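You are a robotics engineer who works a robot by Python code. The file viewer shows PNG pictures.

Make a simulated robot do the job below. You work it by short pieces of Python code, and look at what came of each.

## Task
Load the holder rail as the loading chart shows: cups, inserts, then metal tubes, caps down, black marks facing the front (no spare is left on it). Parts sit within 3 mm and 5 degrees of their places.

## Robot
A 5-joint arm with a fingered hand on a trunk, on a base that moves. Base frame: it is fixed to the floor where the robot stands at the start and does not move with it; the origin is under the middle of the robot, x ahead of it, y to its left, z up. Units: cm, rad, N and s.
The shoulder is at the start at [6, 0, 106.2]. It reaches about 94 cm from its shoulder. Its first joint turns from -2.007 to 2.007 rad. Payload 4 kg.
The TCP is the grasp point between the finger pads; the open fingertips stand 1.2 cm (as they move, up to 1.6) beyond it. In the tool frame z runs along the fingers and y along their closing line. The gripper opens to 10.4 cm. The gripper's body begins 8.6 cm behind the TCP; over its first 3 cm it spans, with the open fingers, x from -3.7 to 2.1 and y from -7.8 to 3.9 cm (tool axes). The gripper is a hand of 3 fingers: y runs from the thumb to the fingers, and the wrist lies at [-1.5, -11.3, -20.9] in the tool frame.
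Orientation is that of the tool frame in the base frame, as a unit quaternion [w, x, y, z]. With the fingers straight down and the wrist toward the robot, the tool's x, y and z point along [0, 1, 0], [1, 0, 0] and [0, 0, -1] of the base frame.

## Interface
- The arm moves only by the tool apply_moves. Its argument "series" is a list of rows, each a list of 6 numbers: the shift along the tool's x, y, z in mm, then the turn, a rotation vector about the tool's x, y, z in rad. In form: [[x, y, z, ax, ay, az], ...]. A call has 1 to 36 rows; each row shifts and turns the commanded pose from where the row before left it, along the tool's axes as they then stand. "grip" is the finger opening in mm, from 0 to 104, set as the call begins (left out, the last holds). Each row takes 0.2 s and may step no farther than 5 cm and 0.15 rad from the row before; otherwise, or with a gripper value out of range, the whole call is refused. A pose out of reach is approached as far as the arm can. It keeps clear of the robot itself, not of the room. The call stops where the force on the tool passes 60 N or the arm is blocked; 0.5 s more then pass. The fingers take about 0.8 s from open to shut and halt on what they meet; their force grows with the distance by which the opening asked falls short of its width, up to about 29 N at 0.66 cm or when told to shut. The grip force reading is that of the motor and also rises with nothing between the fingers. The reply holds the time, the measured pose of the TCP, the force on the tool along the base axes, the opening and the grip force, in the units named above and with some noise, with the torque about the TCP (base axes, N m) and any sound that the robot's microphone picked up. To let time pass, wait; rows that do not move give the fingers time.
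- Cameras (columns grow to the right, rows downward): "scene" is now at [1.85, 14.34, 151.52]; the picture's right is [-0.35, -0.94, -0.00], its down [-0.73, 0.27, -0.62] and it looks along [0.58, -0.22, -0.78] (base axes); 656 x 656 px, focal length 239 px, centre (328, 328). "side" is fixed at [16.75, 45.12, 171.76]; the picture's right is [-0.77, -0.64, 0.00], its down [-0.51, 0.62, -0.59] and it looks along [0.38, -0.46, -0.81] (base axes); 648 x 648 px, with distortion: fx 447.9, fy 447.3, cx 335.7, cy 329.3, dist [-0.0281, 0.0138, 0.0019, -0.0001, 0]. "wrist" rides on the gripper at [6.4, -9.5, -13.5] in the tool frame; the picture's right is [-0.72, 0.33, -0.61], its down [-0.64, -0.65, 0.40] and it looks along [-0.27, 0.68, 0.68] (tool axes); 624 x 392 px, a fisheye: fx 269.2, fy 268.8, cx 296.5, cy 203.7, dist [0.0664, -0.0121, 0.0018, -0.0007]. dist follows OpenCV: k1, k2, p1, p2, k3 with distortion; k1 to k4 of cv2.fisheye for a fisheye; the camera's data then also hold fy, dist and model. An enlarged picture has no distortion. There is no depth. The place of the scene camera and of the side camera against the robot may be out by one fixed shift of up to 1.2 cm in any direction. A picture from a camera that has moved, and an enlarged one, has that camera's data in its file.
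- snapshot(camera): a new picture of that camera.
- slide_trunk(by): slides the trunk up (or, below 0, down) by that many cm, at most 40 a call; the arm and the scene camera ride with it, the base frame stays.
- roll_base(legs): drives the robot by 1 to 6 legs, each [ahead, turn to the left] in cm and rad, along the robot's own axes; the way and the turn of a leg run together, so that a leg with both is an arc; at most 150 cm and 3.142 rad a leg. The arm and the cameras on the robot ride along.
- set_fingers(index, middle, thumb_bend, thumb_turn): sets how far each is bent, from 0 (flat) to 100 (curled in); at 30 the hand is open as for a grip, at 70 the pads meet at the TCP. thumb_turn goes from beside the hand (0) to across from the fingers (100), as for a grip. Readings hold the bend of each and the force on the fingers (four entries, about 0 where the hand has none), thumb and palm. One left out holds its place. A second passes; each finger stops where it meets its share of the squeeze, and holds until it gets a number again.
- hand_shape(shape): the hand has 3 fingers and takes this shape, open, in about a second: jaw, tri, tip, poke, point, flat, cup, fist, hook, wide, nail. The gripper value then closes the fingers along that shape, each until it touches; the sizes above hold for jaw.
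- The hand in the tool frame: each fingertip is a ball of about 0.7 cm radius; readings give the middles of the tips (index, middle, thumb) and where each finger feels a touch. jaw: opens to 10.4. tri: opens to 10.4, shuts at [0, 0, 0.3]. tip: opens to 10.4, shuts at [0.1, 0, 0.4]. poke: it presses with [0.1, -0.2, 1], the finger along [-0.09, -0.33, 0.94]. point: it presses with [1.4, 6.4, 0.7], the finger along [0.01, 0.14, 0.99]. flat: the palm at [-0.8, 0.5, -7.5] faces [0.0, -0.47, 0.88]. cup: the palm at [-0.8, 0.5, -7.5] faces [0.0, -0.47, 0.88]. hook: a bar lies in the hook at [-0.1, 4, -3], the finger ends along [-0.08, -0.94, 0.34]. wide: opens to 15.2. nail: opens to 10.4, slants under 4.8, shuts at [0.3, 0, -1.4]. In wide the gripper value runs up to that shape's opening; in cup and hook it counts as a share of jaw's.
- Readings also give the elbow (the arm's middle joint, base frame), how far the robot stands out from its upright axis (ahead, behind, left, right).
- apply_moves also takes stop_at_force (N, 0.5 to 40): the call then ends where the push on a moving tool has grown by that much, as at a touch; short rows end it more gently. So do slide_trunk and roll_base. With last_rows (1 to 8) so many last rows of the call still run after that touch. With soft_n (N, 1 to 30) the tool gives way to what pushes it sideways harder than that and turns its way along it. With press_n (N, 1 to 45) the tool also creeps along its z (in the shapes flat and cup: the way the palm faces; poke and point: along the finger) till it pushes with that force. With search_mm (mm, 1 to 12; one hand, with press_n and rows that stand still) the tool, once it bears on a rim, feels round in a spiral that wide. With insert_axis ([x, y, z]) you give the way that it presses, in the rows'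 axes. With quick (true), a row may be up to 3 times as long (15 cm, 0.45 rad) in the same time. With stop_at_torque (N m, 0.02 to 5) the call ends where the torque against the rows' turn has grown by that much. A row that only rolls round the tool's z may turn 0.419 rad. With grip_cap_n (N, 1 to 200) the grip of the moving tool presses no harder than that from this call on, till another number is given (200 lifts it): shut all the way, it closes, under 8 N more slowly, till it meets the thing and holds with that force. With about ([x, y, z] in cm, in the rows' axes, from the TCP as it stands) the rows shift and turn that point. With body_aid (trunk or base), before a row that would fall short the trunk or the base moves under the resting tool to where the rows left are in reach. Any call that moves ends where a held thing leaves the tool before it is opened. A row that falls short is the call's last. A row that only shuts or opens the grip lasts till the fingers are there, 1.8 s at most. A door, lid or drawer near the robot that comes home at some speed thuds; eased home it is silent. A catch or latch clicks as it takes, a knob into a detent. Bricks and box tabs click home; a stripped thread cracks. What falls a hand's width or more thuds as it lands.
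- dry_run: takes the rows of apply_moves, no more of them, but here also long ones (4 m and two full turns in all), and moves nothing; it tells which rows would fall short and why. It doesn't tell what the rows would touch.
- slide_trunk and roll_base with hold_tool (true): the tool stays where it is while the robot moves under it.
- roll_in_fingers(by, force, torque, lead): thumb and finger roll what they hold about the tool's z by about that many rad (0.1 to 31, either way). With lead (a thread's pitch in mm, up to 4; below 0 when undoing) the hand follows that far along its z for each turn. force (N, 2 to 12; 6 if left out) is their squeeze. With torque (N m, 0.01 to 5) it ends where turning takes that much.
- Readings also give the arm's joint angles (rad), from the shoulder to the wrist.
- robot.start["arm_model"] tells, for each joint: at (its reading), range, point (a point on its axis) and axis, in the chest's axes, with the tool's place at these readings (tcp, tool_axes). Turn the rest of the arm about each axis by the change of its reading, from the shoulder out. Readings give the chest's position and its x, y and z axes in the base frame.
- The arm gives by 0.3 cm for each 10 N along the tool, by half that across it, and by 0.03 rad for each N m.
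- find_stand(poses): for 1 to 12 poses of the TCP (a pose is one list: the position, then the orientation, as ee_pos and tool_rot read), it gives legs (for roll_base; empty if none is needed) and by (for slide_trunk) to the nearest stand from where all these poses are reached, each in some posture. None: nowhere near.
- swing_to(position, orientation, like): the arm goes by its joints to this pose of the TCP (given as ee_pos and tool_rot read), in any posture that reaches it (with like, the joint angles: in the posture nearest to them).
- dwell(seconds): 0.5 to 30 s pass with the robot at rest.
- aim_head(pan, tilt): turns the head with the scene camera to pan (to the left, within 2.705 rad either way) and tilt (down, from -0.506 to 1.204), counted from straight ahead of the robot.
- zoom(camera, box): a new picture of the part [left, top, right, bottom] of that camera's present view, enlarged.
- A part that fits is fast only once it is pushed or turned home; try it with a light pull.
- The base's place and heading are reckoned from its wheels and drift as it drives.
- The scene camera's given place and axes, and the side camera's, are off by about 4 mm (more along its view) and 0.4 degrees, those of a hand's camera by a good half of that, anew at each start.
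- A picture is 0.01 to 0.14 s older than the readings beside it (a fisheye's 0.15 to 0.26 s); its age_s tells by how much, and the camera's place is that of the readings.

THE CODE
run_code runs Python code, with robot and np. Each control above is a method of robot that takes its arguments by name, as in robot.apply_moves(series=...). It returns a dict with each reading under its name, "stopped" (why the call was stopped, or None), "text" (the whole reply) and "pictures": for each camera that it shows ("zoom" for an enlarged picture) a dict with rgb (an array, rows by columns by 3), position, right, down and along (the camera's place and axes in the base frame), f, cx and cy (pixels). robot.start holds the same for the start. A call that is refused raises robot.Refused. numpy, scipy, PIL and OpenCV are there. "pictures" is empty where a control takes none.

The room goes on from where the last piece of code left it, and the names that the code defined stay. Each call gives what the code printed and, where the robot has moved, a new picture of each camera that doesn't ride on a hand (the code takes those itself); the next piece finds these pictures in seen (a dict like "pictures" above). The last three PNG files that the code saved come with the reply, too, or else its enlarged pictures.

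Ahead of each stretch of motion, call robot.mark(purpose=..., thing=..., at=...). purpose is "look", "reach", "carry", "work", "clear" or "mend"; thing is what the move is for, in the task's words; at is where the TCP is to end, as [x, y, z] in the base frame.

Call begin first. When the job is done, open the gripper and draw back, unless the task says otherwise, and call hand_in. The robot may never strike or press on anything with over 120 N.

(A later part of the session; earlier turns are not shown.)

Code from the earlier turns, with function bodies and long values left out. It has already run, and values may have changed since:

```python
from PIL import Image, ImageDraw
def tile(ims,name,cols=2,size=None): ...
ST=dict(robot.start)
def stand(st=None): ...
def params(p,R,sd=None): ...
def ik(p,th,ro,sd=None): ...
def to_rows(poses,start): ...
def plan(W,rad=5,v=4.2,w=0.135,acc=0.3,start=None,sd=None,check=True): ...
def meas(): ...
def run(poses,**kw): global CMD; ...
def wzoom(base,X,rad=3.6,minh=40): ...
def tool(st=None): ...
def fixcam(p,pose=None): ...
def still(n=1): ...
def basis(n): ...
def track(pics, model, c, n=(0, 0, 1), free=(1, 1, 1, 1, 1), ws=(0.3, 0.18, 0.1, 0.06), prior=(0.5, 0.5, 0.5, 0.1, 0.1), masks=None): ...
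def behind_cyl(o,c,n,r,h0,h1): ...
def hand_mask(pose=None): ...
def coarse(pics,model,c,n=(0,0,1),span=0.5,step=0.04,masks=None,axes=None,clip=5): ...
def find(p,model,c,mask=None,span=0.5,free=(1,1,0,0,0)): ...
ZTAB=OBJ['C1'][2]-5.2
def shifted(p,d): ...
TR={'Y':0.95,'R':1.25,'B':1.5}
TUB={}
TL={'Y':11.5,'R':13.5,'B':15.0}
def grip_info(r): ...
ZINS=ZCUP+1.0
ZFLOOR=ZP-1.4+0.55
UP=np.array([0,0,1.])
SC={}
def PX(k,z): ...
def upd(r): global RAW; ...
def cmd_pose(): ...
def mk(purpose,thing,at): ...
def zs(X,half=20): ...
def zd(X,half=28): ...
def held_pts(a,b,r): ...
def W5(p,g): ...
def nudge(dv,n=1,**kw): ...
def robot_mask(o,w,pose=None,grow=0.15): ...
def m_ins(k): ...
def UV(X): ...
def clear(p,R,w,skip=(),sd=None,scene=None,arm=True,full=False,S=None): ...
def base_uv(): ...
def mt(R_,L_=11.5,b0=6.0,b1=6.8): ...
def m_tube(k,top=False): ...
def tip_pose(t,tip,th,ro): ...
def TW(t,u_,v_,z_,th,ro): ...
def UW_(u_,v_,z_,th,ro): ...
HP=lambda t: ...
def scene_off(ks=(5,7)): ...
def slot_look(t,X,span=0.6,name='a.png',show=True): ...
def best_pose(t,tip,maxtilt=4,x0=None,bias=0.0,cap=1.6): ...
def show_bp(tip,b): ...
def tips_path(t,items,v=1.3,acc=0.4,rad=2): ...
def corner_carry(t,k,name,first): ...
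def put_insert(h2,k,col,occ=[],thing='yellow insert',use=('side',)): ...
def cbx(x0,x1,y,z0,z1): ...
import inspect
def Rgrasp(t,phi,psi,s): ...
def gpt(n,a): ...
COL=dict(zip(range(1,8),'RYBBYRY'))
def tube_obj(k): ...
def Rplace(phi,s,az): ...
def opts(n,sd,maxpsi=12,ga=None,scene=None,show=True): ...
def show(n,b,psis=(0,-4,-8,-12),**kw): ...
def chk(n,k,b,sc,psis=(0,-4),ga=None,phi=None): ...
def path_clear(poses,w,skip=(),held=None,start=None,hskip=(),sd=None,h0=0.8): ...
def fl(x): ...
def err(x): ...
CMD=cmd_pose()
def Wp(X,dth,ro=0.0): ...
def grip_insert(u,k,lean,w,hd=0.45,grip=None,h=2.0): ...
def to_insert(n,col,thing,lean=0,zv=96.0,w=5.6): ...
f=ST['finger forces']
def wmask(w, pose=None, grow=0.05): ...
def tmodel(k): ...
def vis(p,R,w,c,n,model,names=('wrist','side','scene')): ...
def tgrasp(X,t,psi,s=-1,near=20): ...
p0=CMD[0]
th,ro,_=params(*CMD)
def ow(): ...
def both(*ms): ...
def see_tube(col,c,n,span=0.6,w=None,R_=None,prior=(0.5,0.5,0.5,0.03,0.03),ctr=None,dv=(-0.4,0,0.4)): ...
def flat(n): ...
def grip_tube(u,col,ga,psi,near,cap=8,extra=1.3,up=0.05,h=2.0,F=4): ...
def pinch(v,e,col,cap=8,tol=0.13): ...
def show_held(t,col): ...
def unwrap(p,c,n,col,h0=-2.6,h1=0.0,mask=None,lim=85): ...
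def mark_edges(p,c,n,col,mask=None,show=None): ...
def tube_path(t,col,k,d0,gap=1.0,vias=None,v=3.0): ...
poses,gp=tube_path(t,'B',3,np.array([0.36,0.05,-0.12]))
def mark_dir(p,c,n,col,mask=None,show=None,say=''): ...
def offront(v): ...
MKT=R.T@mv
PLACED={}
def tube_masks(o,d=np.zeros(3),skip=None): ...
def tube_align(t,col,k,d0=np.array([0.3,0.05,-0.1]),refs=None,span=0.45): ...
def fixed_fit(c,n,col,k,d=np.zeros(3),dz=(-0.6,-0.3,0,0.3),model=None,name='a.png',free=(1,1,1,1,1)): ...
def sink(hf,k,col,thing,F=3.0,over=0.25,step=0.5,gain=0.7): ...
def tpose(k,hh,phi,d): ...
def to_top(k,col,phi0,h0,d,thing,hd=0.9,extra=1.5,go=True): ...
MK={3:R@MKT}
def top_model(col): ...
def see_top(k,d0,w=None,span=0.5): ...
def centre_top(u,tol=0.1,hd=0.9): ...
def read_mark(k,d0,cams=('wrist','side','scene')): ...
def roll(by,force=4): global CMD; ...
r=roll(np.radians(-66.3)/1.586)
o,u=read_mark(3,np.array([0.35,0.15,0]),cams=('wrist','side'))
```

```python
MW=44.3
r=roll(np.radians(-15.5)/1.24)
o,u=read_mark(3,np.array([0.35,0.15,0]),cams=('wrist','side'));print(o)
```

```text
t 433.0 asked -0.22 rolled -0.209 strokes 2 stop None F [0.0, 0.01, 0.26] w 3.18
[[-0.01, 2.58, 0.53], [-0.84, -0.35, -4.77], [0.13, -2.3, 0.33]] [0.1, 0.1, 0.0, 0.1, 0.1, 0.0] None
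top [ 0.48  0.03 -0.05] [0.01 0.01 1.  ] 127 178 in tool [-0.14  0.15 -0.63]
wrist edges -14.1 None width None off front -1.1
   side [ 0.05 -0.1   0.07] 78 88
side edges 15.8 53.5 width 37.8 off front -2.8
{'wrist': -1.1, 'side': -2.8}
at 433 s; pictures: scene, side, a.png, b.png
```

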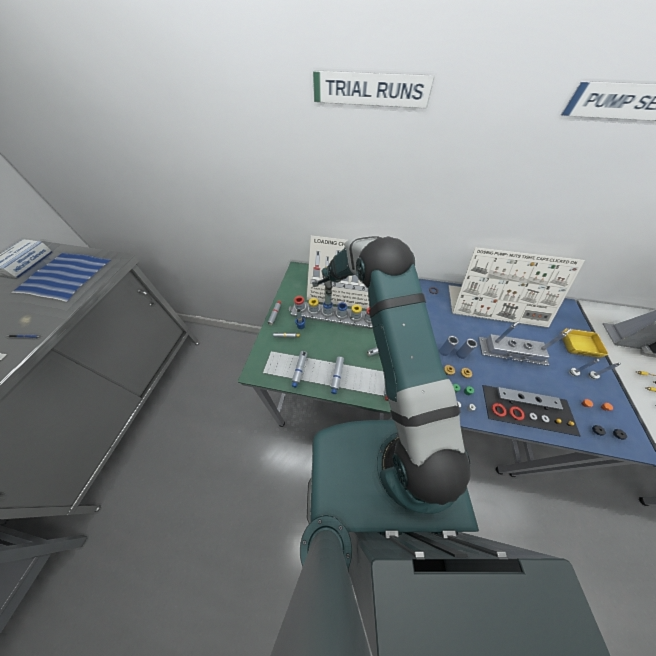

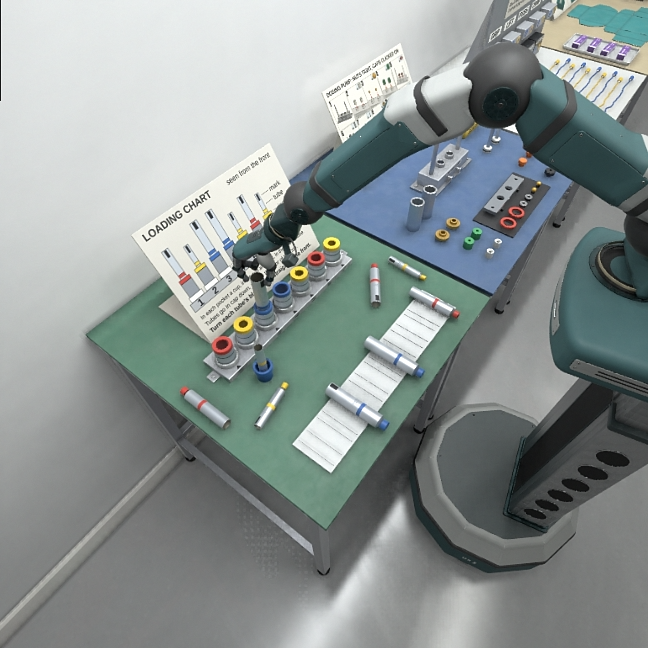

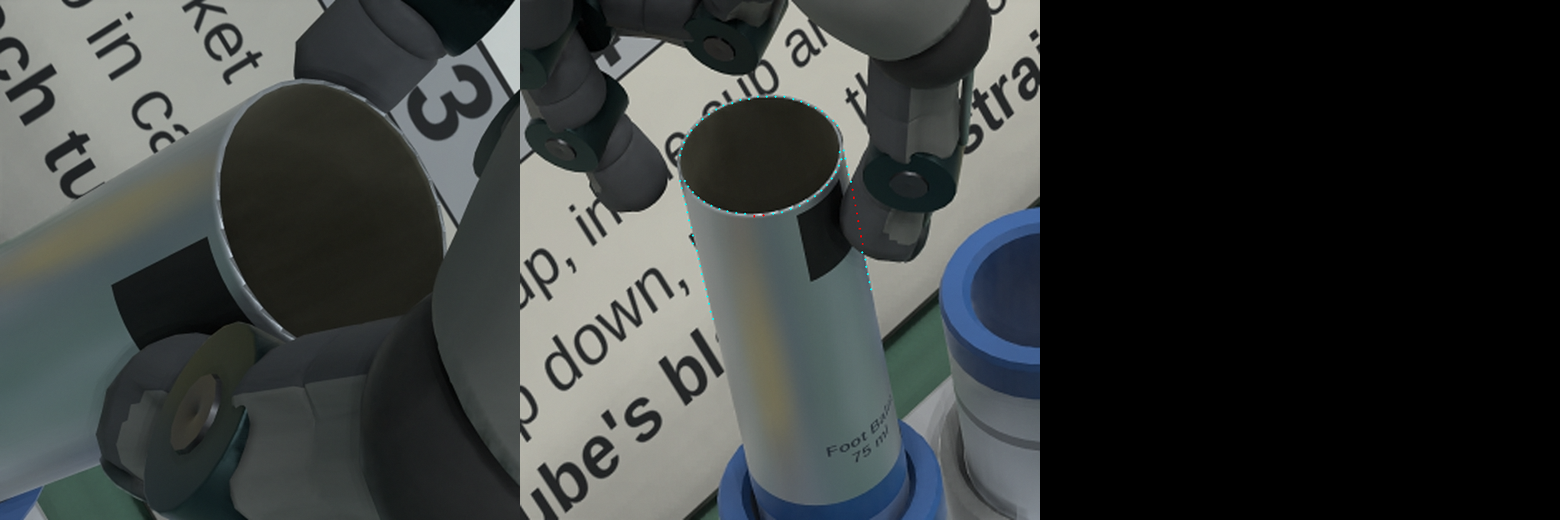

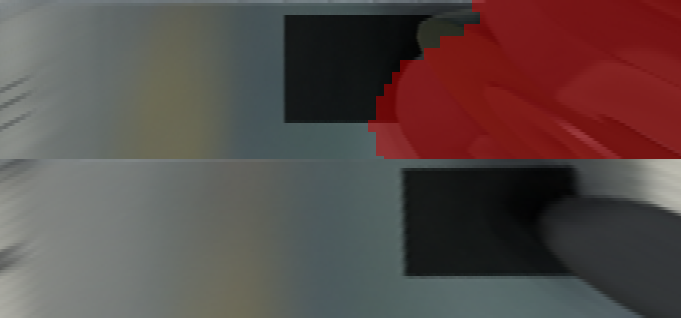

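```python
_src=inspect.getsource(mark_dir).replace("    if ea is not None and eb is not None:\n","    if ea is not None and eb is not None and abs(eb-ea-MW)>3: print('   (odd width %.1f)'%(eb-ea),end='');ea,eb=(ea,None) if abs(ea)<abs(eb) else (None,eb)\n    if ea is not None and eb is not None:\n");exec(_src)
MK[3]=-1.0
T=TUB['B2'];D0h=np.array([0.25,0.1,-0.05])
for psi in (-2,-4,-6):
    g=tgrasp(gpt('B2',8.0)+D0h,T['t'],psi,near=45);print(psi,round(g['phi'],1),np.degrees(g['q']).round(),np.degrees(ik(g['p']+3.2*g['d'],g['th'],g['ro'])).round(),clear(g['p']-D0h,g['R'],4.2,full=True))
g=tgrasp(gpt('B2',8.0)+D0h,T['t'],-5,near=45);p0=CMD[0];th,ro,_=params(*CMD)
f=lambda a,X:[*X,th+a*(g['th']-th),ro+a*(g['ro']-ro)]
poses=plan([f(0,p0+[0,0,3.2]),f(0.2,p0+[-9,0,4]),f(0.85,g['p']+[2,0,10]),W5(g['p']+3.2*g['d'],g)],v=4,rad=4,w=0.14)
c=path_clear(poses,4.4)
print([round(float(np.degrees(ik(p,*params(p,R)[:2])[5]))) for p,R in poses])
print(robot.dry_run(series=to_rows(poses,CMD))['text'][:600])
```

```text
Traceback (most recent call last):
  File "code231", line 6, in <module>
    g=tgrasp(gpt('B2',8.0)+D0h,T['t'],psi,near=45);print(psi,round(g['phi'],1),np.degrees(g['q']).round(),np.degrees(ik(g['p']+3.2*g['d'],g['th'],g['ro'])).round(),clear(g['p']-D0h,g['R'],4.2,full=True))
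                                                                               ~~~~~~~~~~^^^^^^^^
TypeError: loop of ufunc does not support argument 0 of type NoneType which has no callable degrees method
at 433 s; pictures: none, as the robot has not moved
```

```python
dg=lambda q:None if q is None else np.degrees(q)[[1,3,5,6]].round()
sd_now=stand();print(sd_now,base_uv())
for dz in (0,-6,-10):
    sd=(sd_now[0]+[0,0,dz],sd_now[1])
    for ga in (8.0,):
      for psi in (-2,-4,-6,-8):
        g=tgrasp(gpt('B2',ga)+D0h,T['t'],psi,near=45);print(dz,psi,round(g['phi'],1),dg(ik(g['p'],g['th'],g['ro'],sd)),dg(ik(g['p']+3.2*g['d'],g['th'],g['ro'],sd)),clear(g['p']-D0h,g['R'],4.2,sd=sd,full=True)[:3])
```

```text
(array([ 10.92, -27.44, 127.97]), 0.2445234056890581) [  3.64 -29.11   0.19]
0 -2 47.2 None [ 93.  33. 110. 117.] [(0.54, 'B2', (0.0, -2.8, 0.3)), (0.56, 'mat', (0.1, 2.8, 0.4)), (1.06, 'table', (0.1, 2.8, 0.4))]
0 -4 44.9 [ 95.  32. 105. 118.] [ 88.  42. 103. 118.] [(0.47, 'mat', (0.1, 2.8, 0.4)), (0.54, 'B2', (0.0, -2.8, 0.3)), (0.97, 'table', (0.1, 2.8, 0.4))]
0 -6 42.5 [ 90.  42.  98. 118.] [ 83.  49.  97. 118.] [(0.37, 'mat', (0.1, 2.8, 0.4)), (0.54, 'B2', (0.0, -2.8, 0.3)), (0.87, 'table', (0.1, 2.8, 0.4))]
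0 -8 39.9 [ 86.  49.  92. 119.] [ 80.  56.  91. 119.] [(0.27, 'mat', (0.1, 2.8, 0.4)), (0.54, 'B2', (0.0, -2.8, 0.3)), (0.77, 'table', (0.1, 2.8, 0.4))]
-6 -2 47.2 [ 87.  39. 109. 117.] [ 82.  45. 109. 117.] [(0.54, 'B2', (0.0, -2.8, 0.3)), (0.56, 'mat', (0.1, 2.8, 0.4)), (1.06, 'table', (0.1, 2.8, 0.4))]
-6 -4 44.9 [ 83.  46. 103. 118.] [ 78.  51. 103. 118.] [(0.47, 'mat', (0.1, 2.8, 0.4)), (0.54, 'B2', (0.0, -2.8, 0.3)), (0.97, 'table', (0.1, 2.8, 0.4))]
-6 -6 42.5 [ 79.  52.  98. 118.] [ 74.  57.  98. 118.] [(0.37, 'mat', (0.1, 2.8, 0.4)), (0.54, 'B2', (0.0, -2.8, 0.3)), (0.87, 'table', (0.1, 2.8, 0.4))]
-6 -8 39.9 [ 76.  58.  92. 119.] [ 71.  62.  93. 119.] [(0.27, 'mat', (0.1, 2.8, 0.4)), (0.54, 'B2', (0.0, -2.8, 0.3)), (0.77, 'table', (0.1, 2.8, 0.4))]
-10 -2 47.2 [ 80.  46. 109. 117.] [ 76.  50. 110. 117.] [(0.54, 'B2', (0.0, -2.8, 0.3)), (0.56, 'mat', (0.1, 2.8, 0.4)), (1.06, 'table', (0.1, 2.8, 0.4))]
-10 -4 44.9 [ 77.  52. 104. 118.] [ 72.  56. 105. 118.] [(0.47, 'mat', (0.1, 2.8, 0.4)), (0.54, 'B2', (0.0, -2.8, 0.3)), (0.97, 'table', (0.1, 2.8, 0.4))]
-10 -6 42.5 [ 74.  57.  99. 118.] [ 69.  61. 100. 118.] [(0.37, 'mat', (0.1, 2.8, 0.4)), (0.54, 'B2', (0.0, -2.8, 0.3)), (0.87, 'table', (0.1, 2.8, 0.4))]
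-10 -8 39.9 [ 71.  62.  94. 119.] [ 66.  65.  95. 119.] [(0.27, 'mat', (0.1, 2.8, 0.4)), (0.54, 'B2', (0.0, -2.8, 0.3)), (0.77, 'table', (0.1, 2.8, 0.4))]
at 433 s; pictures: none, as the robot has not moved
```

```python
g=tgrasp(gpt('B2',8.0)+D0h,T['t'],-5.5,near=45);p0=CMD[0];th,ro,_=params(*CMD)
f=lambda a,X:[*X,th+a*(g['th']-th),ro+a*(g['ro']-ro)]
poses=plan([f(0,p0+[0,0,3.2]),f(0.22,p0+[-12,-1,3]),f(0.85,g['p']+[1.5,0,9]),W5(g['p']+3.2*g['d'],g)],v=4,rad=4,w=0.14)
c=path_clear(poses,4.4)
print([round(float(np.degrees(ik(p,*params(p,R)[:2])[3]))) for p,R in poses])
tx=robot.dry_run(series=to_rows(poses,CMD))['text'];print(tx[:500])
```

```text
20 rows; clearance [('T3', (0.46, (0.0, -2.9, 0.3), '1/41')), ('B2', (1.99, (0.1, 2.9, 0.4), '41/41')), ('mat', (3.52, (0.1, 2.9, 0.4), '41/41')), ('table', (4.02, (0.1, 2.9, 0.4), '41/41')), ('Y1', (5.08, (7.3, -10.1, -14.8), '41/41')), ('cup3', (8.52, (0.0, -2.9, 0.3), '1/41'))]
[82, 84, 87, 90, 93, 94, 92, 90, 88, 86, 84, 81, 78, 75, 72, 67, 61, 55, 50, 48]
every row is in reach
fingertips at the last pose, as now bent (base frame): [[44.7, 8.5, 88.8], [47.3, 11.3, 93.6], [44.3, 13.3, 89.4]]
at 433 s; pictures: scene, side
```

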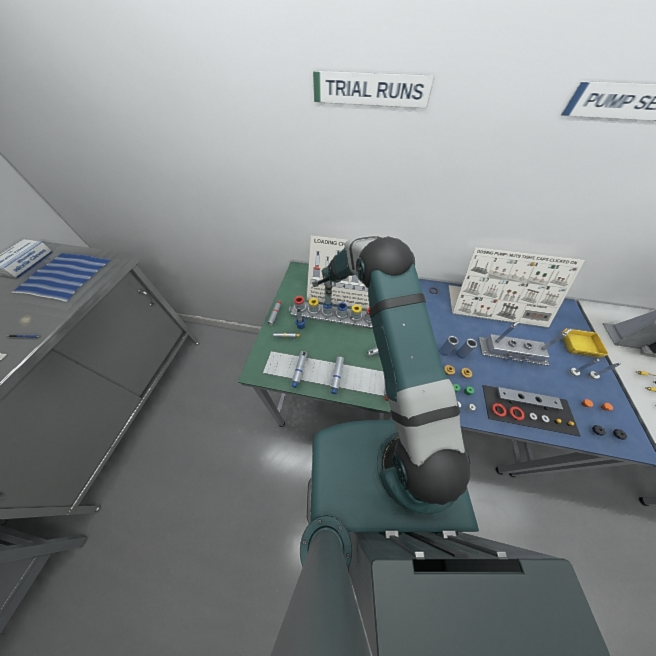

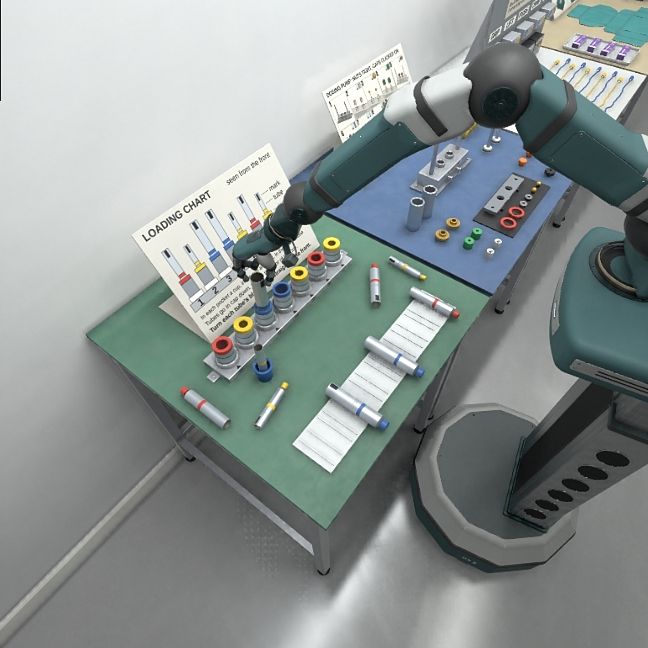

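```python
def lying_mark(n):
    T=TUB[n];col=n[0];out=None
    for cam in('side','scene'):
        q=(zd if cam=='side' else zs)(T['end']+T['t']*3,{'side':24,'scene':14}[cam]);m=top_model(col)[1:3];c=T['end'];rm=robot_mask(q['position'],ow())
        if rm(np.array([c,c+2*T['t']])).any(): print(cam,'hidden');continue
        e1,e2,vv=basis(c-q['position']);cc=coarse(q,m,c,-T['t'],span=0.5,step=0.03,axes=(e1,e2))
        v=mark_dir(q,cc,-T['t'],col,None,None,cam)
        if v is not None and out is None: out=v
    return out
LM={n:lying_mark(n) for n in('B2','R2','R1','Y2','Y3')};print(LM)
mk('reach','blue tube',g['p']);r=run(poses+[poses[-1]],grip=43)
u=see_tube('B',T['end']+D0h,-T['t']);print(u['c']-T['end'],u['n'].round(3),u['good'],u['tot']);Image.fromarray(u['ims'][0]).save('a.png')
```

```text
side edges 18.0 63.1 width 45.1 off front 89.9
scene edges -19.7 23.6 width 43.3 off front 89.9
side edges -43.6 0.8 width 44.3 off front 35.2
scene hidden
side dark but no edge 45.5 85.0
scene edges None -59.5 width None off front 89.8
side edges 43.1 None width None off front -170.1
scene edges 54.4 None width None off front -170.1
side edges -22.6 22.2 width 44.8 off front -93.5
scene hidden
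{'B2': array([ 0.01, -0.29,  0.96]), 'R2': array([-0.22, -0.17,  0.96]), 'R1': array([ 0.04, -0.96, -0.27]), 'Y2': array([0.69, 0.16, 0.71]), 'Y3': array([0.01, 0.66, 0.75])}
t 437.7 stop None p [44.68, 10.86, 89.54] F [-0.8, 0.7, -0.8] T [-0.03, -0.02, -0.02] w 3.91 gf 0.1
[-0.03 -0.03 -0.04] [ 1.    0.04 -0.01] 222 234
at 438 s; pictures: scene, side, a.png
```

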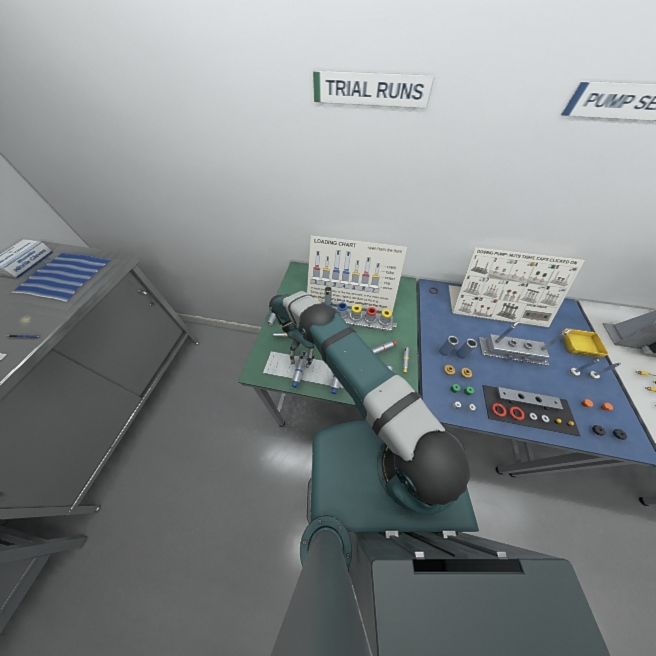

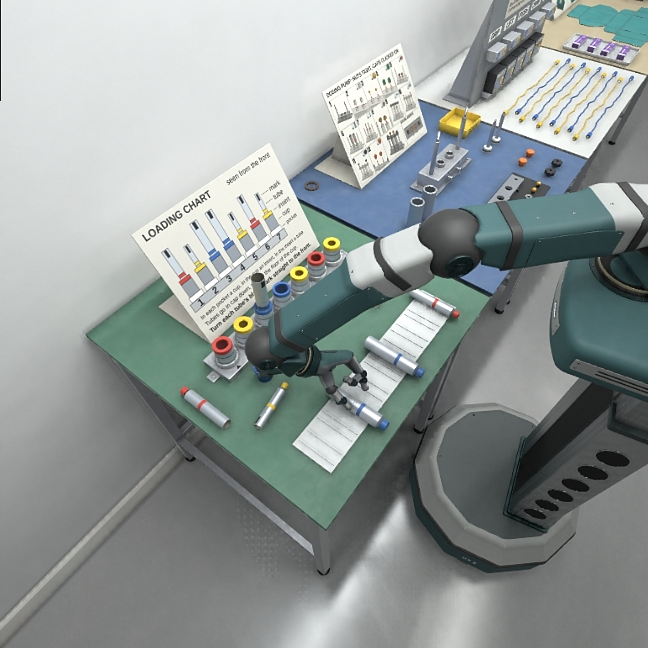

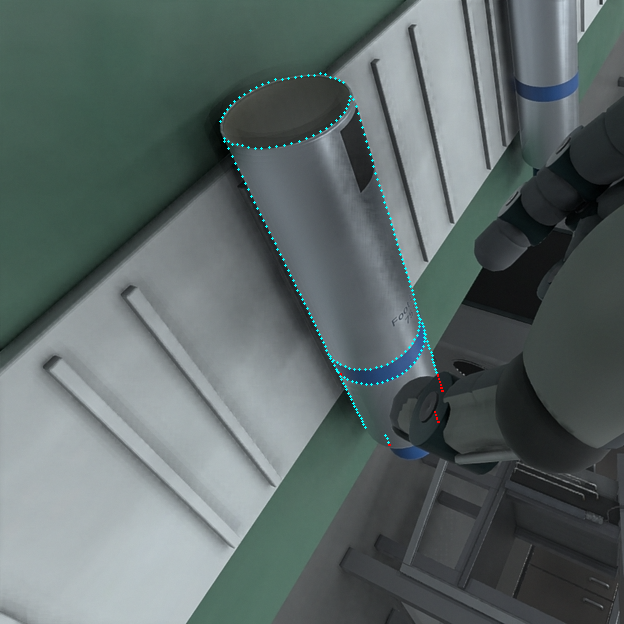

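```python
def move_in(g,d,w,h=2.0,F=4,grip=None,v=1.3,soft=False):
    bias=CMD[0]-tool()[0]
    poses=plan([W5(g['p']+bias+h*d,g),W5(g['p']+bias,g)],rad=0.8,v=v,acc=0.5)
    c=path_clear([(p-bias,R) for p,R in poses],w,start=tool())
    kw={} if F is None else dict(stop_at_force=F)
    if grip is not None: kw['grip']=grip
    r=run(poses+[poses[-1]],**kw)
    if r['stopped'] and not soft: raise Exception('touched')
    return r
print(ST['fingertips'],ow())
v,e,r=grip_tube(u,'B',8.0,-5.5,45,extra=1.3,up=0.0)
if not r['stopped'] and np.linalg.norm(e)<0.5: t=pinch(v,e,'B')
```

```text
[[0.0, 2.81, 0.49], [-0.95, -0.41, -4.7], [-0.03, -2.89, 0.32]] 4.25
phi 42 th 229 ro 119 [-34.  89.   0.  44.   0.  97. 119.]
4 rows; clearance [('mat', (0.41, (0.1, 2.9, 0.4), '4/4')), ('B2', (0.61, (0.0, -2.9, 0.3), '4/4')), ('table', (0.91, (0.1, 2.9, 0.4), '4/4')), ('Y1', (5.15, (7.3, -10.1, -14.8), '1/4'))]
t 439.4 stop None p [44.43, 11.41, 86.26] F [0.1, 0.1, -0.5] T [-0.02, 0.0, -0.01] w 3.91 gf 0.0
to go (tool) [0.07 0.   0.08] 125 234
t 440.9 stop None p [44.44, 11.41, 86.26] F [-0.6, 0.4, -0.6] T [0.0, 0.0, 0.03] w 2.1 gf 7.8
[[-0.02, 1.78, 0.48], [-0.82, -0.42, -5.34], [-0.01, -2.27, 0.34]] [8.5, 0.0, 0.1, 0.1, 8.5, 0.1] [[-0.01, 1.24, 0.43], None, [-0.01, -1.63, 0.28]]
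held: dir [ 0.74 -0.   -0.67] phi 41.9 from cap 7.98 axis beyond tips -0.05, y 0.31 114 234
at 441 s; pictures: scene, side, b.png, a.png
```

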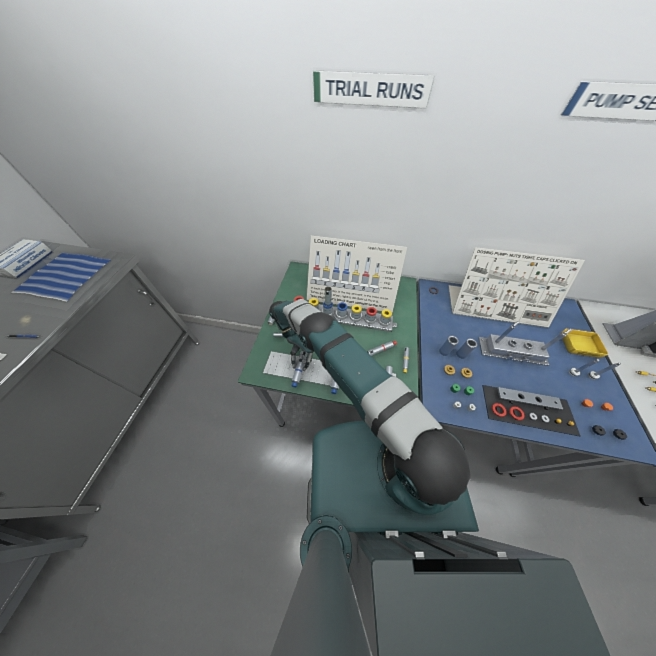

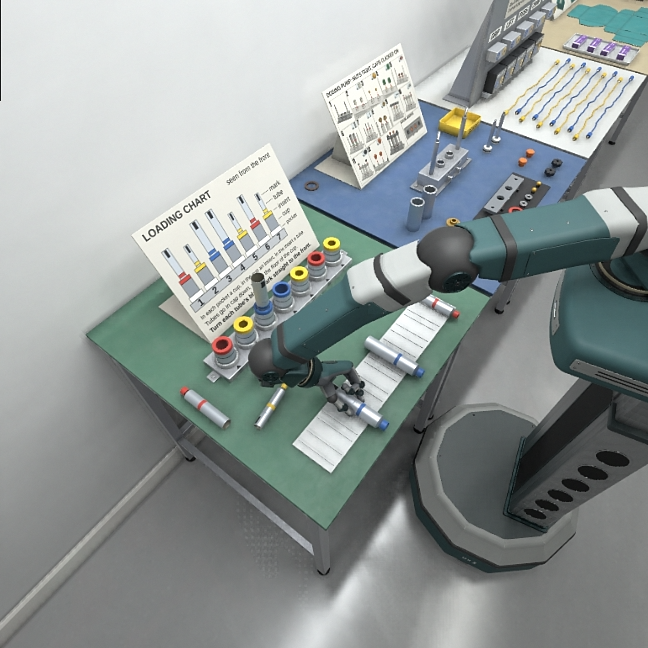

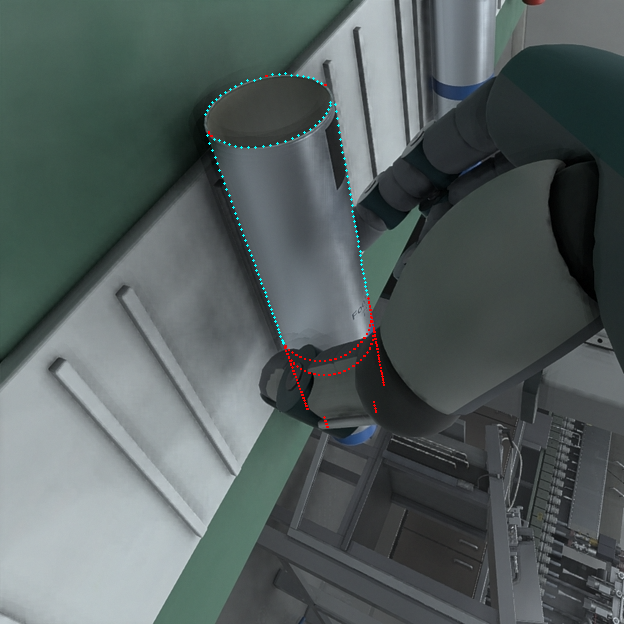

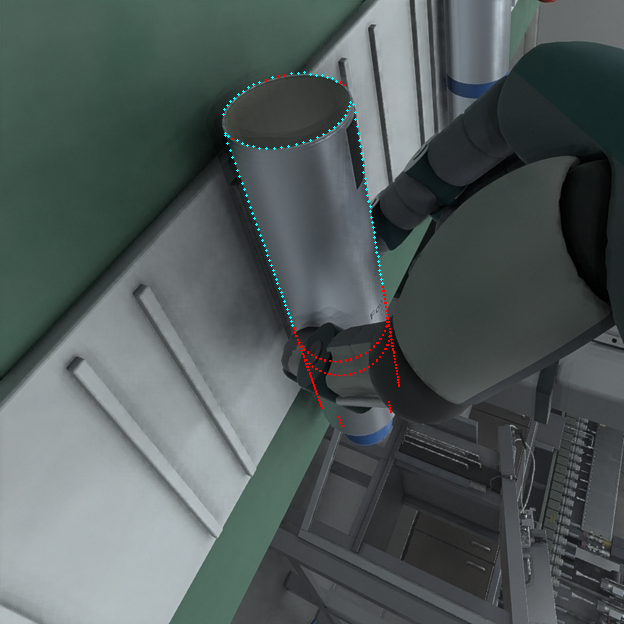

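```python
def carry_tube(t,n,k,thing,d0=np.array([0.28,0.03,-0.12]),vias=None,v=3.2,minc=0.5,go=True):
    global MKT
    col=n[0];L=TL[col];P,R=tool()
    if LM.get(n) is not None: MKT=R.T@LM[n]
    poses,gp=tube_path(t,col,k,d0,vias=vias,v=v);hp=held_pts(t['ct'],t['ct']-L*t['nt'],TR[col])
    c=path_clear(poses,2*TR[col],(n,),held=hp,hskip=('table','mat'),h0=1.2)
    low=min(np.min((p+hp@R_.T)[:,2]) for p,R_ in poses[3:])-ZTAB;print('lowest',round(low,2),'mark will be off',round(offront(gp['R']@MKT),1),np.degrees([gp['th'],gp['ro']]))
    if c>minc and low>1.5 and go:
        mk('carry',thing,gp['p']);r=run(poses+[poses[-1]]);grip_info(r);SC.pop(n,None);return r
    print('NOT MOVED')
r=carry_tube(t,'B2',4,'blue tube')
if r: h=tube_align(t,'B',4)
```

```text
19 rows; clearance [('held-cup4', (0.88, '41/41')), ('mat', (1.05, (0.1, 2.2, 0.4), '1/41')), ('table', (1.55, (0.1, 2.2, 0.4), '1/41')), ('held-cup3', (2.8, '39/41')), ('held-cup5', (3.04, '41/41')), ('held-T3', (3.05, '38/41'))]
lowest 4.65 mark will be off 73.5 [122.38  61.79]
t 445.4 stop None p [75.73, 3.17, 101.25] F [-0.3, -0.8, -0.8] T [0.02, 0.01, -0.03] w 2.1 gf 7.7
[[-0.02, 1.78, 0.48], [-0.77, -0.32, -5.9], [-0.01, -2.27, 0.34]] [8.3, 0.0, 0.0, 0.0, 8.2, 0.0] [[-0.01, 1.27, 0.52], None, [-0.06, -1.59, 0.32]]
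  ref 2 [ 0.33 -0.18 -0.02] 167 170
  ref 3 [ 0.36 -0.16  0.02] 64 85
hand camera: d [ 0.34 -0.17 -0.01] axis [ 0.03 -0.01  1.  ] 119 err [ 0.23 -0.23 -0.91]
   side insert seen off [ 0.14 -0.08  0.  ] 100
   scene insert seen off [ 0.42 -0.12  0.  ] 99
all: axis [ 0.   -0.01  1.  ] 359 702 err [ 0.16 -0.19 -1.06] | fixed only: axis [ 0.   -0.01  1.  ] err [ 0.14 -0.18 -1.01]
held: dir [ 0.74  0.01 -0.67] phi 42.2 from cap 7.91 axis beyond tips -0.18, y 0.19 359 702
at 445 s; pictures: scene, side, a.png
```

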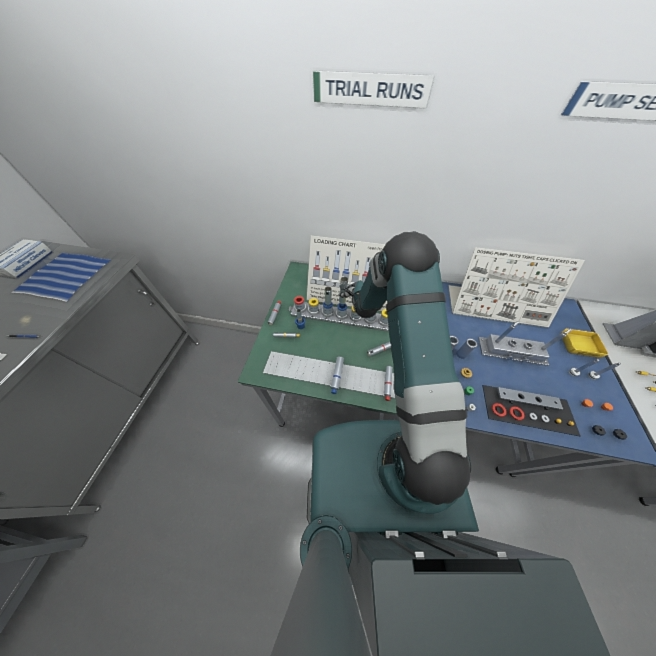

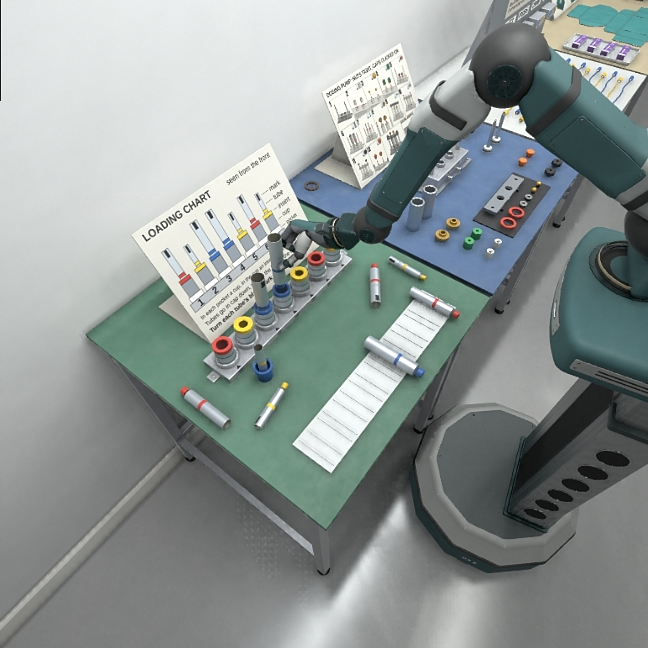

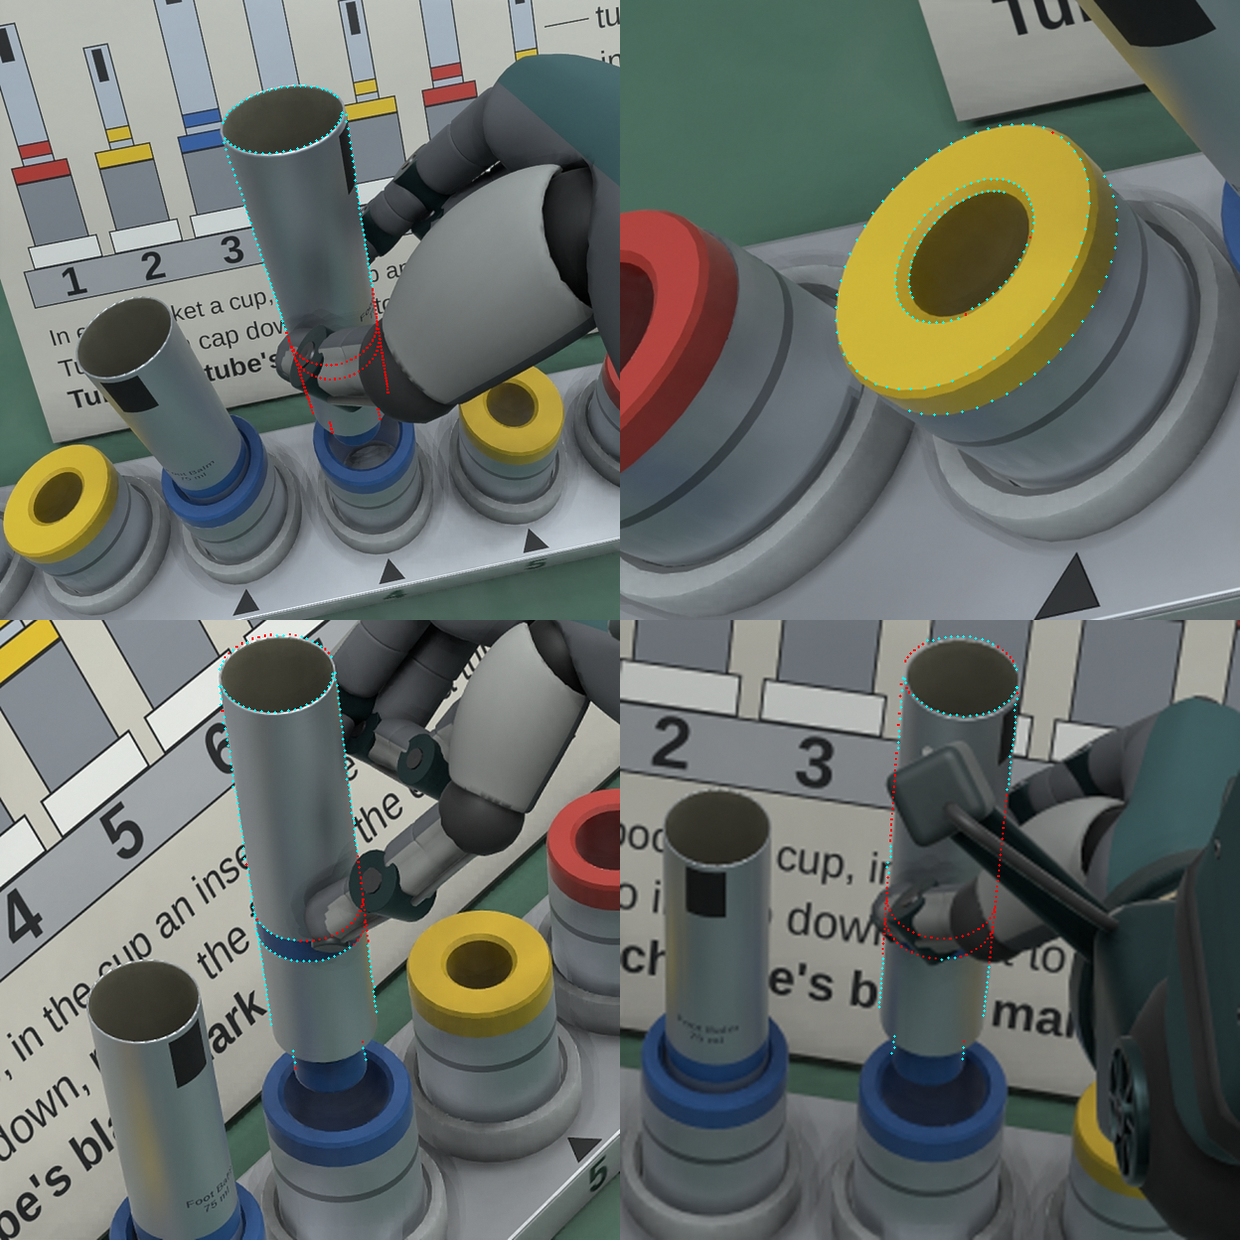

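```python
SOFF=np.array([0.31,-0.09,0])
def fixed_fit(c,n,col,k,d=np.zeros(3),dz=(-0.6,-0.3,0,0.3),model=None,name='a.png',free=(1,1,1,1,1),relative=True):
    L=TL[col];P,R=tool();tg=PX(k,ZINS);pics=[];masks=[];n=np.array(n,float);off=np.zeros(3)
    for cam,half in(('side',38),('scene',20)):
        q=(zd if cam=='side' else zs)(c-n*(L*0.5),half*L/15)
        if cam=='scene': q=shifted(q,SOFF)
        rm=both(robot_mask(q['position'],ow(),(P-d,R)),*tube_masks(q['position'],skip=k))
        v=find(q,m_ins(COL[k])[:4],tg,both(rm,behind_cyl(q['position'],c,n,TR[col]+0.1,-L-0.1,0.1)),span=0.3)
        if v['good']>45 and relative: off=v['c']-tg
        print('  ',cam,'insert seen off',v['c']-tg,v['good'])
        pics.append(shifted(q,off));masks.append(both(rm,behind_cyl(q['position'],tg,UP,2.2,-6,-0.05),lambda X:X[:,2]<ZINS))
    h=max((track(pics,model or tmodel(col),c+[0,0,z],n,masks=masks,free=free,ws=(0.25,0.15,0.09,0.05)) for z in dz),key=lambda u:u['good'])
    h['err']=tg-(h['c']-L*h['n']);print('fixed: axis',h['n'].round(3),h['good'],h['tot'],'top',h['c']-PX(k,ZFLOOR+L),'err',h['err']);tile(h['ims'],name,2,620);h['pics']=pics;h['masks']=masks;return h
r=sink(h,4,'B','blue tube',gain=0.9)
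hf=fixed_fit(PX(4,ZFLOOR+15),UP,'B',4,np.array([0.3,-0.1,0]))
```

```text
14 rows; clearance [('cup4', (1.56, (0.0, -2.2, 0.3), '14/14')), ('cup5', (2.75, (-1.3, 3.2, -3.2), '14/14')), ('cup3', (3.58, (0.0, -2.2, 0.3), '14/14')), ('T3', (3.6, (0.0, -2.2, 0.3), '1/14'))]
t 449.0 stop stopped in row 14: the force on the tool changed by as much as was asked; the commanded pose now lies on the row's line, as far along as the tool got p [75.92, 2.93, 94.52] F [-0.1, -0.9, 0.1] T [0.0, 0.01, 0.0] w 2.1 gf 8.0
[[-0.02, 1.78, 0.48], [-0.77, -0.32, -5.9], [-0.01, -2.27, 0.34]] [8.6, 0.0, 0.1, 0.1, 8.5, 0.0] [[-0.06, 1.26, 0.5], None, [-0.01, -1.64, 0.26]]
went down 6.77 of 6.71
   side insert seen off [ 0.14 -0.04  0.  ] 75
   scene insert seen off [ 0.13 -0.    0.  ] 27
fixed: axis [ 0.05 -0.04  1.  ] 231 468 top [ 0.05 -0.03 -0.09] err [ 0.71 -0.57  5.71]
at 449 s; pictures: scene, side, a.png
```

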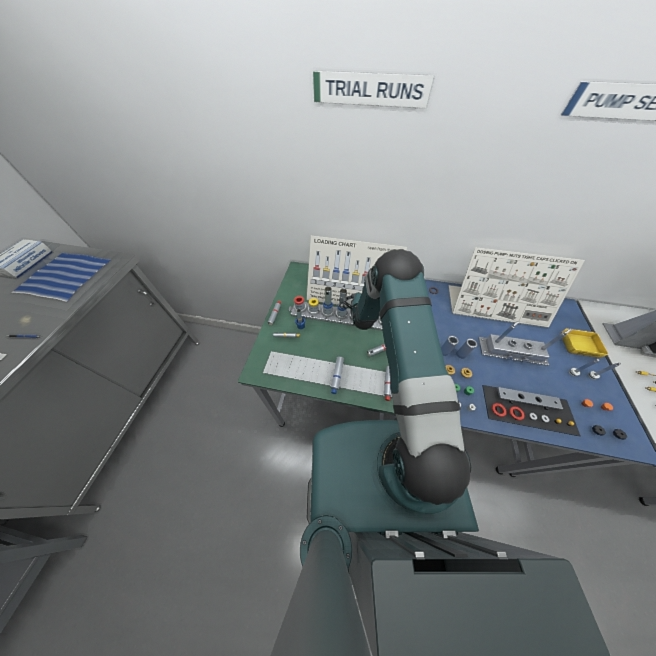

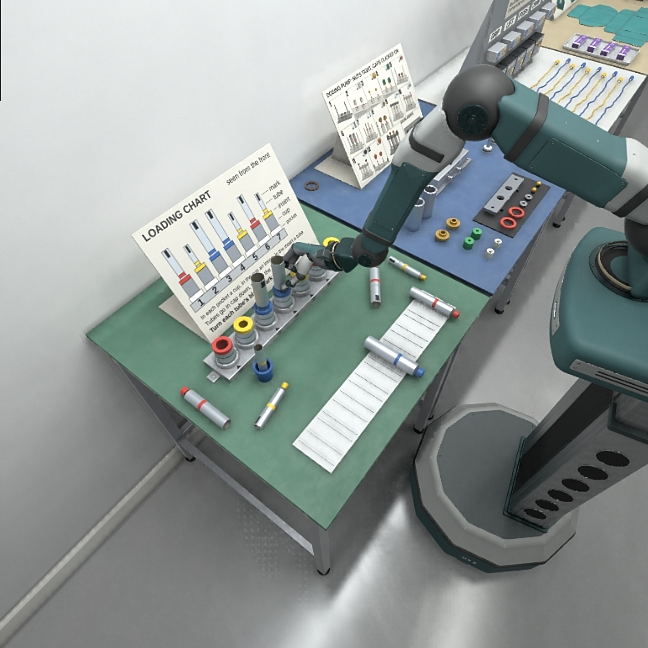

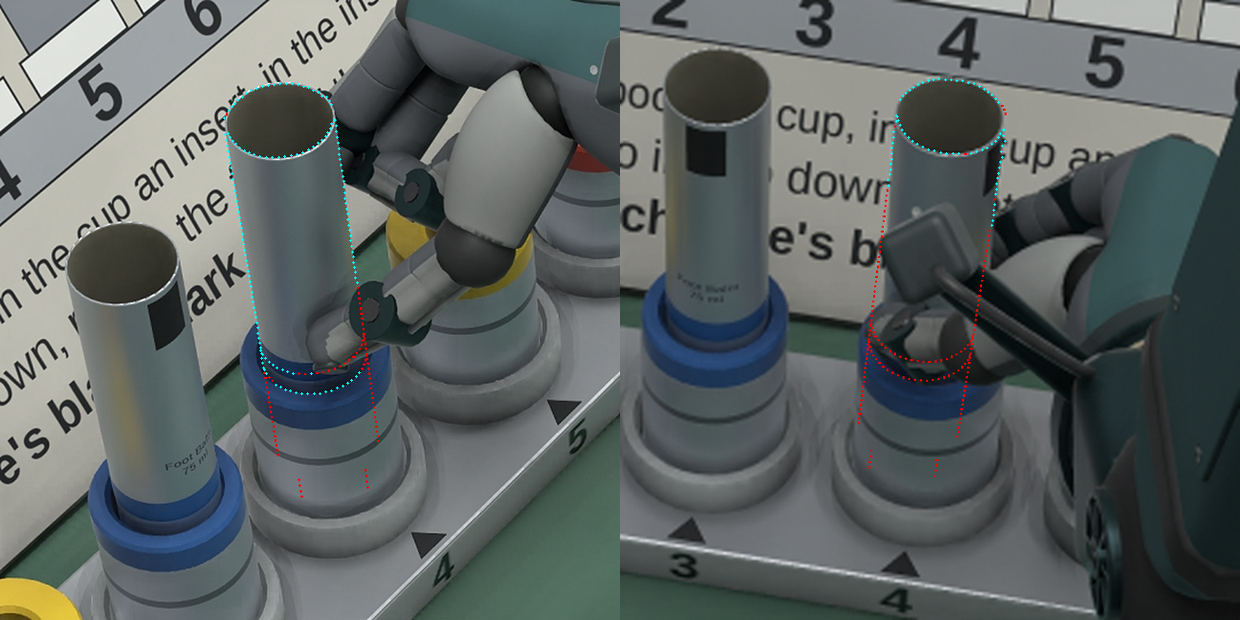

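```python
P,R=tool();MK[4]=offront(R@MKT);print(MK[4])
DT=np.array([0.42,0.08,0.0])
r=to_top(4,'B',42,7.9,DT,'blue tube')
if r: o,u=read_mark(4,DT);print(o)
```

```text
73.48047088681703
12 rows; clearance [('T4', (0.12, (-1.0, 0.4, -3.0), '8/20')), ('cup4', (2.15, (0.0, -3.0, 0.3), '1/20')), ('cup5', (3.32, (-1.3, 3.2, -3.2), '1/20')), ('T3', (3.71, (0.0, -3.0, 0.3), '1/20')), ('cup3', (5.16, (0.0, -3.0, 0.3), '3/20'))]
NOT MOVED
at 449 s; pictures: none, as the robot has not moved
```

```python
def to_top(k,col,phi0,h0,d,thing,hd=0.9,extra=1.5,go=True):
    L=TL[col];w=2*TR[col]+extra;PLACED[k]=col;SC['T%d'%k]=tube_obj(k)
    hs=[h0+0.25*(L-hd-h0),h0+0.55*(L-hd-h0),L-hd-0.8,L-hd-0.05,L-hd];ps=[max(phi0,phi0+0.06*(50-phi0)),max(phi0+2,35),max(phi0+8,54),74,90]
    W=[tpose(k,a,b,d) for a,b in zip(hs,ps)]
    poses=plan(W,rad=2,v=2.5,acc=0.35);c=path_clear([(p-d,R) for p,R in poses],w,start=(tool()[0]-d,tool()[1]))
    if c>0.25 and go:
        mk('clear',thing,CMD[0]);r=run(still(1),grip=10*w)
        mk('reach',thing,W[-1][:3]);r=run(poses+[poses[-1]]);return r
    print('NOT MOVED')
r=to_top(4,'B',42,7.9,DT,'blue tube')
if r: o,u=read_mark(4,DT);print(o)
```

```text
12 rows; clearance [('T4', (0.52, (-1.0, 0.4, -3.0), '7/20')), ('cup4', (2.22, (0.0, -3.0, 0.3), '1/20')), ('cup5', (3.31, (-1.3, 3.2, -3.2), '1/20')), ('T3', (3.65, (0.0, -3.0, 0.3), '2/20')), ('cup3', (5.87, (0.0, -3.0, 0.3), '3/20'))]
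t 450.5 stop None p [75.95, 2.88, 94.47] F [0.1, 0.1, 0.5] T [-0.03, -0.04, -0.02] w 4.6 gf 0.1
t 453.2 stop None p [76.07, 3.19, 101.05] F [0.7, 0.4, -1.0] T [-0.02, 0.02, -0.01] w 4.59 gf 0.0
top [ 0.47  0.03 -0.2 ] [0.01 0.02 1.  ] 135 178 in tool [ 0.13  0.01 -0.26]
wrist dark but no edge 65.0 67.5
   side [0.05 0.01 0.04] 87 88
side no mark in view 84 103
   scene [ 0.18 -0.12  0.21] 37 88
scene edges None 24.4 width None off front 8.1
{'wrist': None, 'side': None, 'scene': 8.1}
at 453 s; pictures: scene, side, a.png, b.png
```

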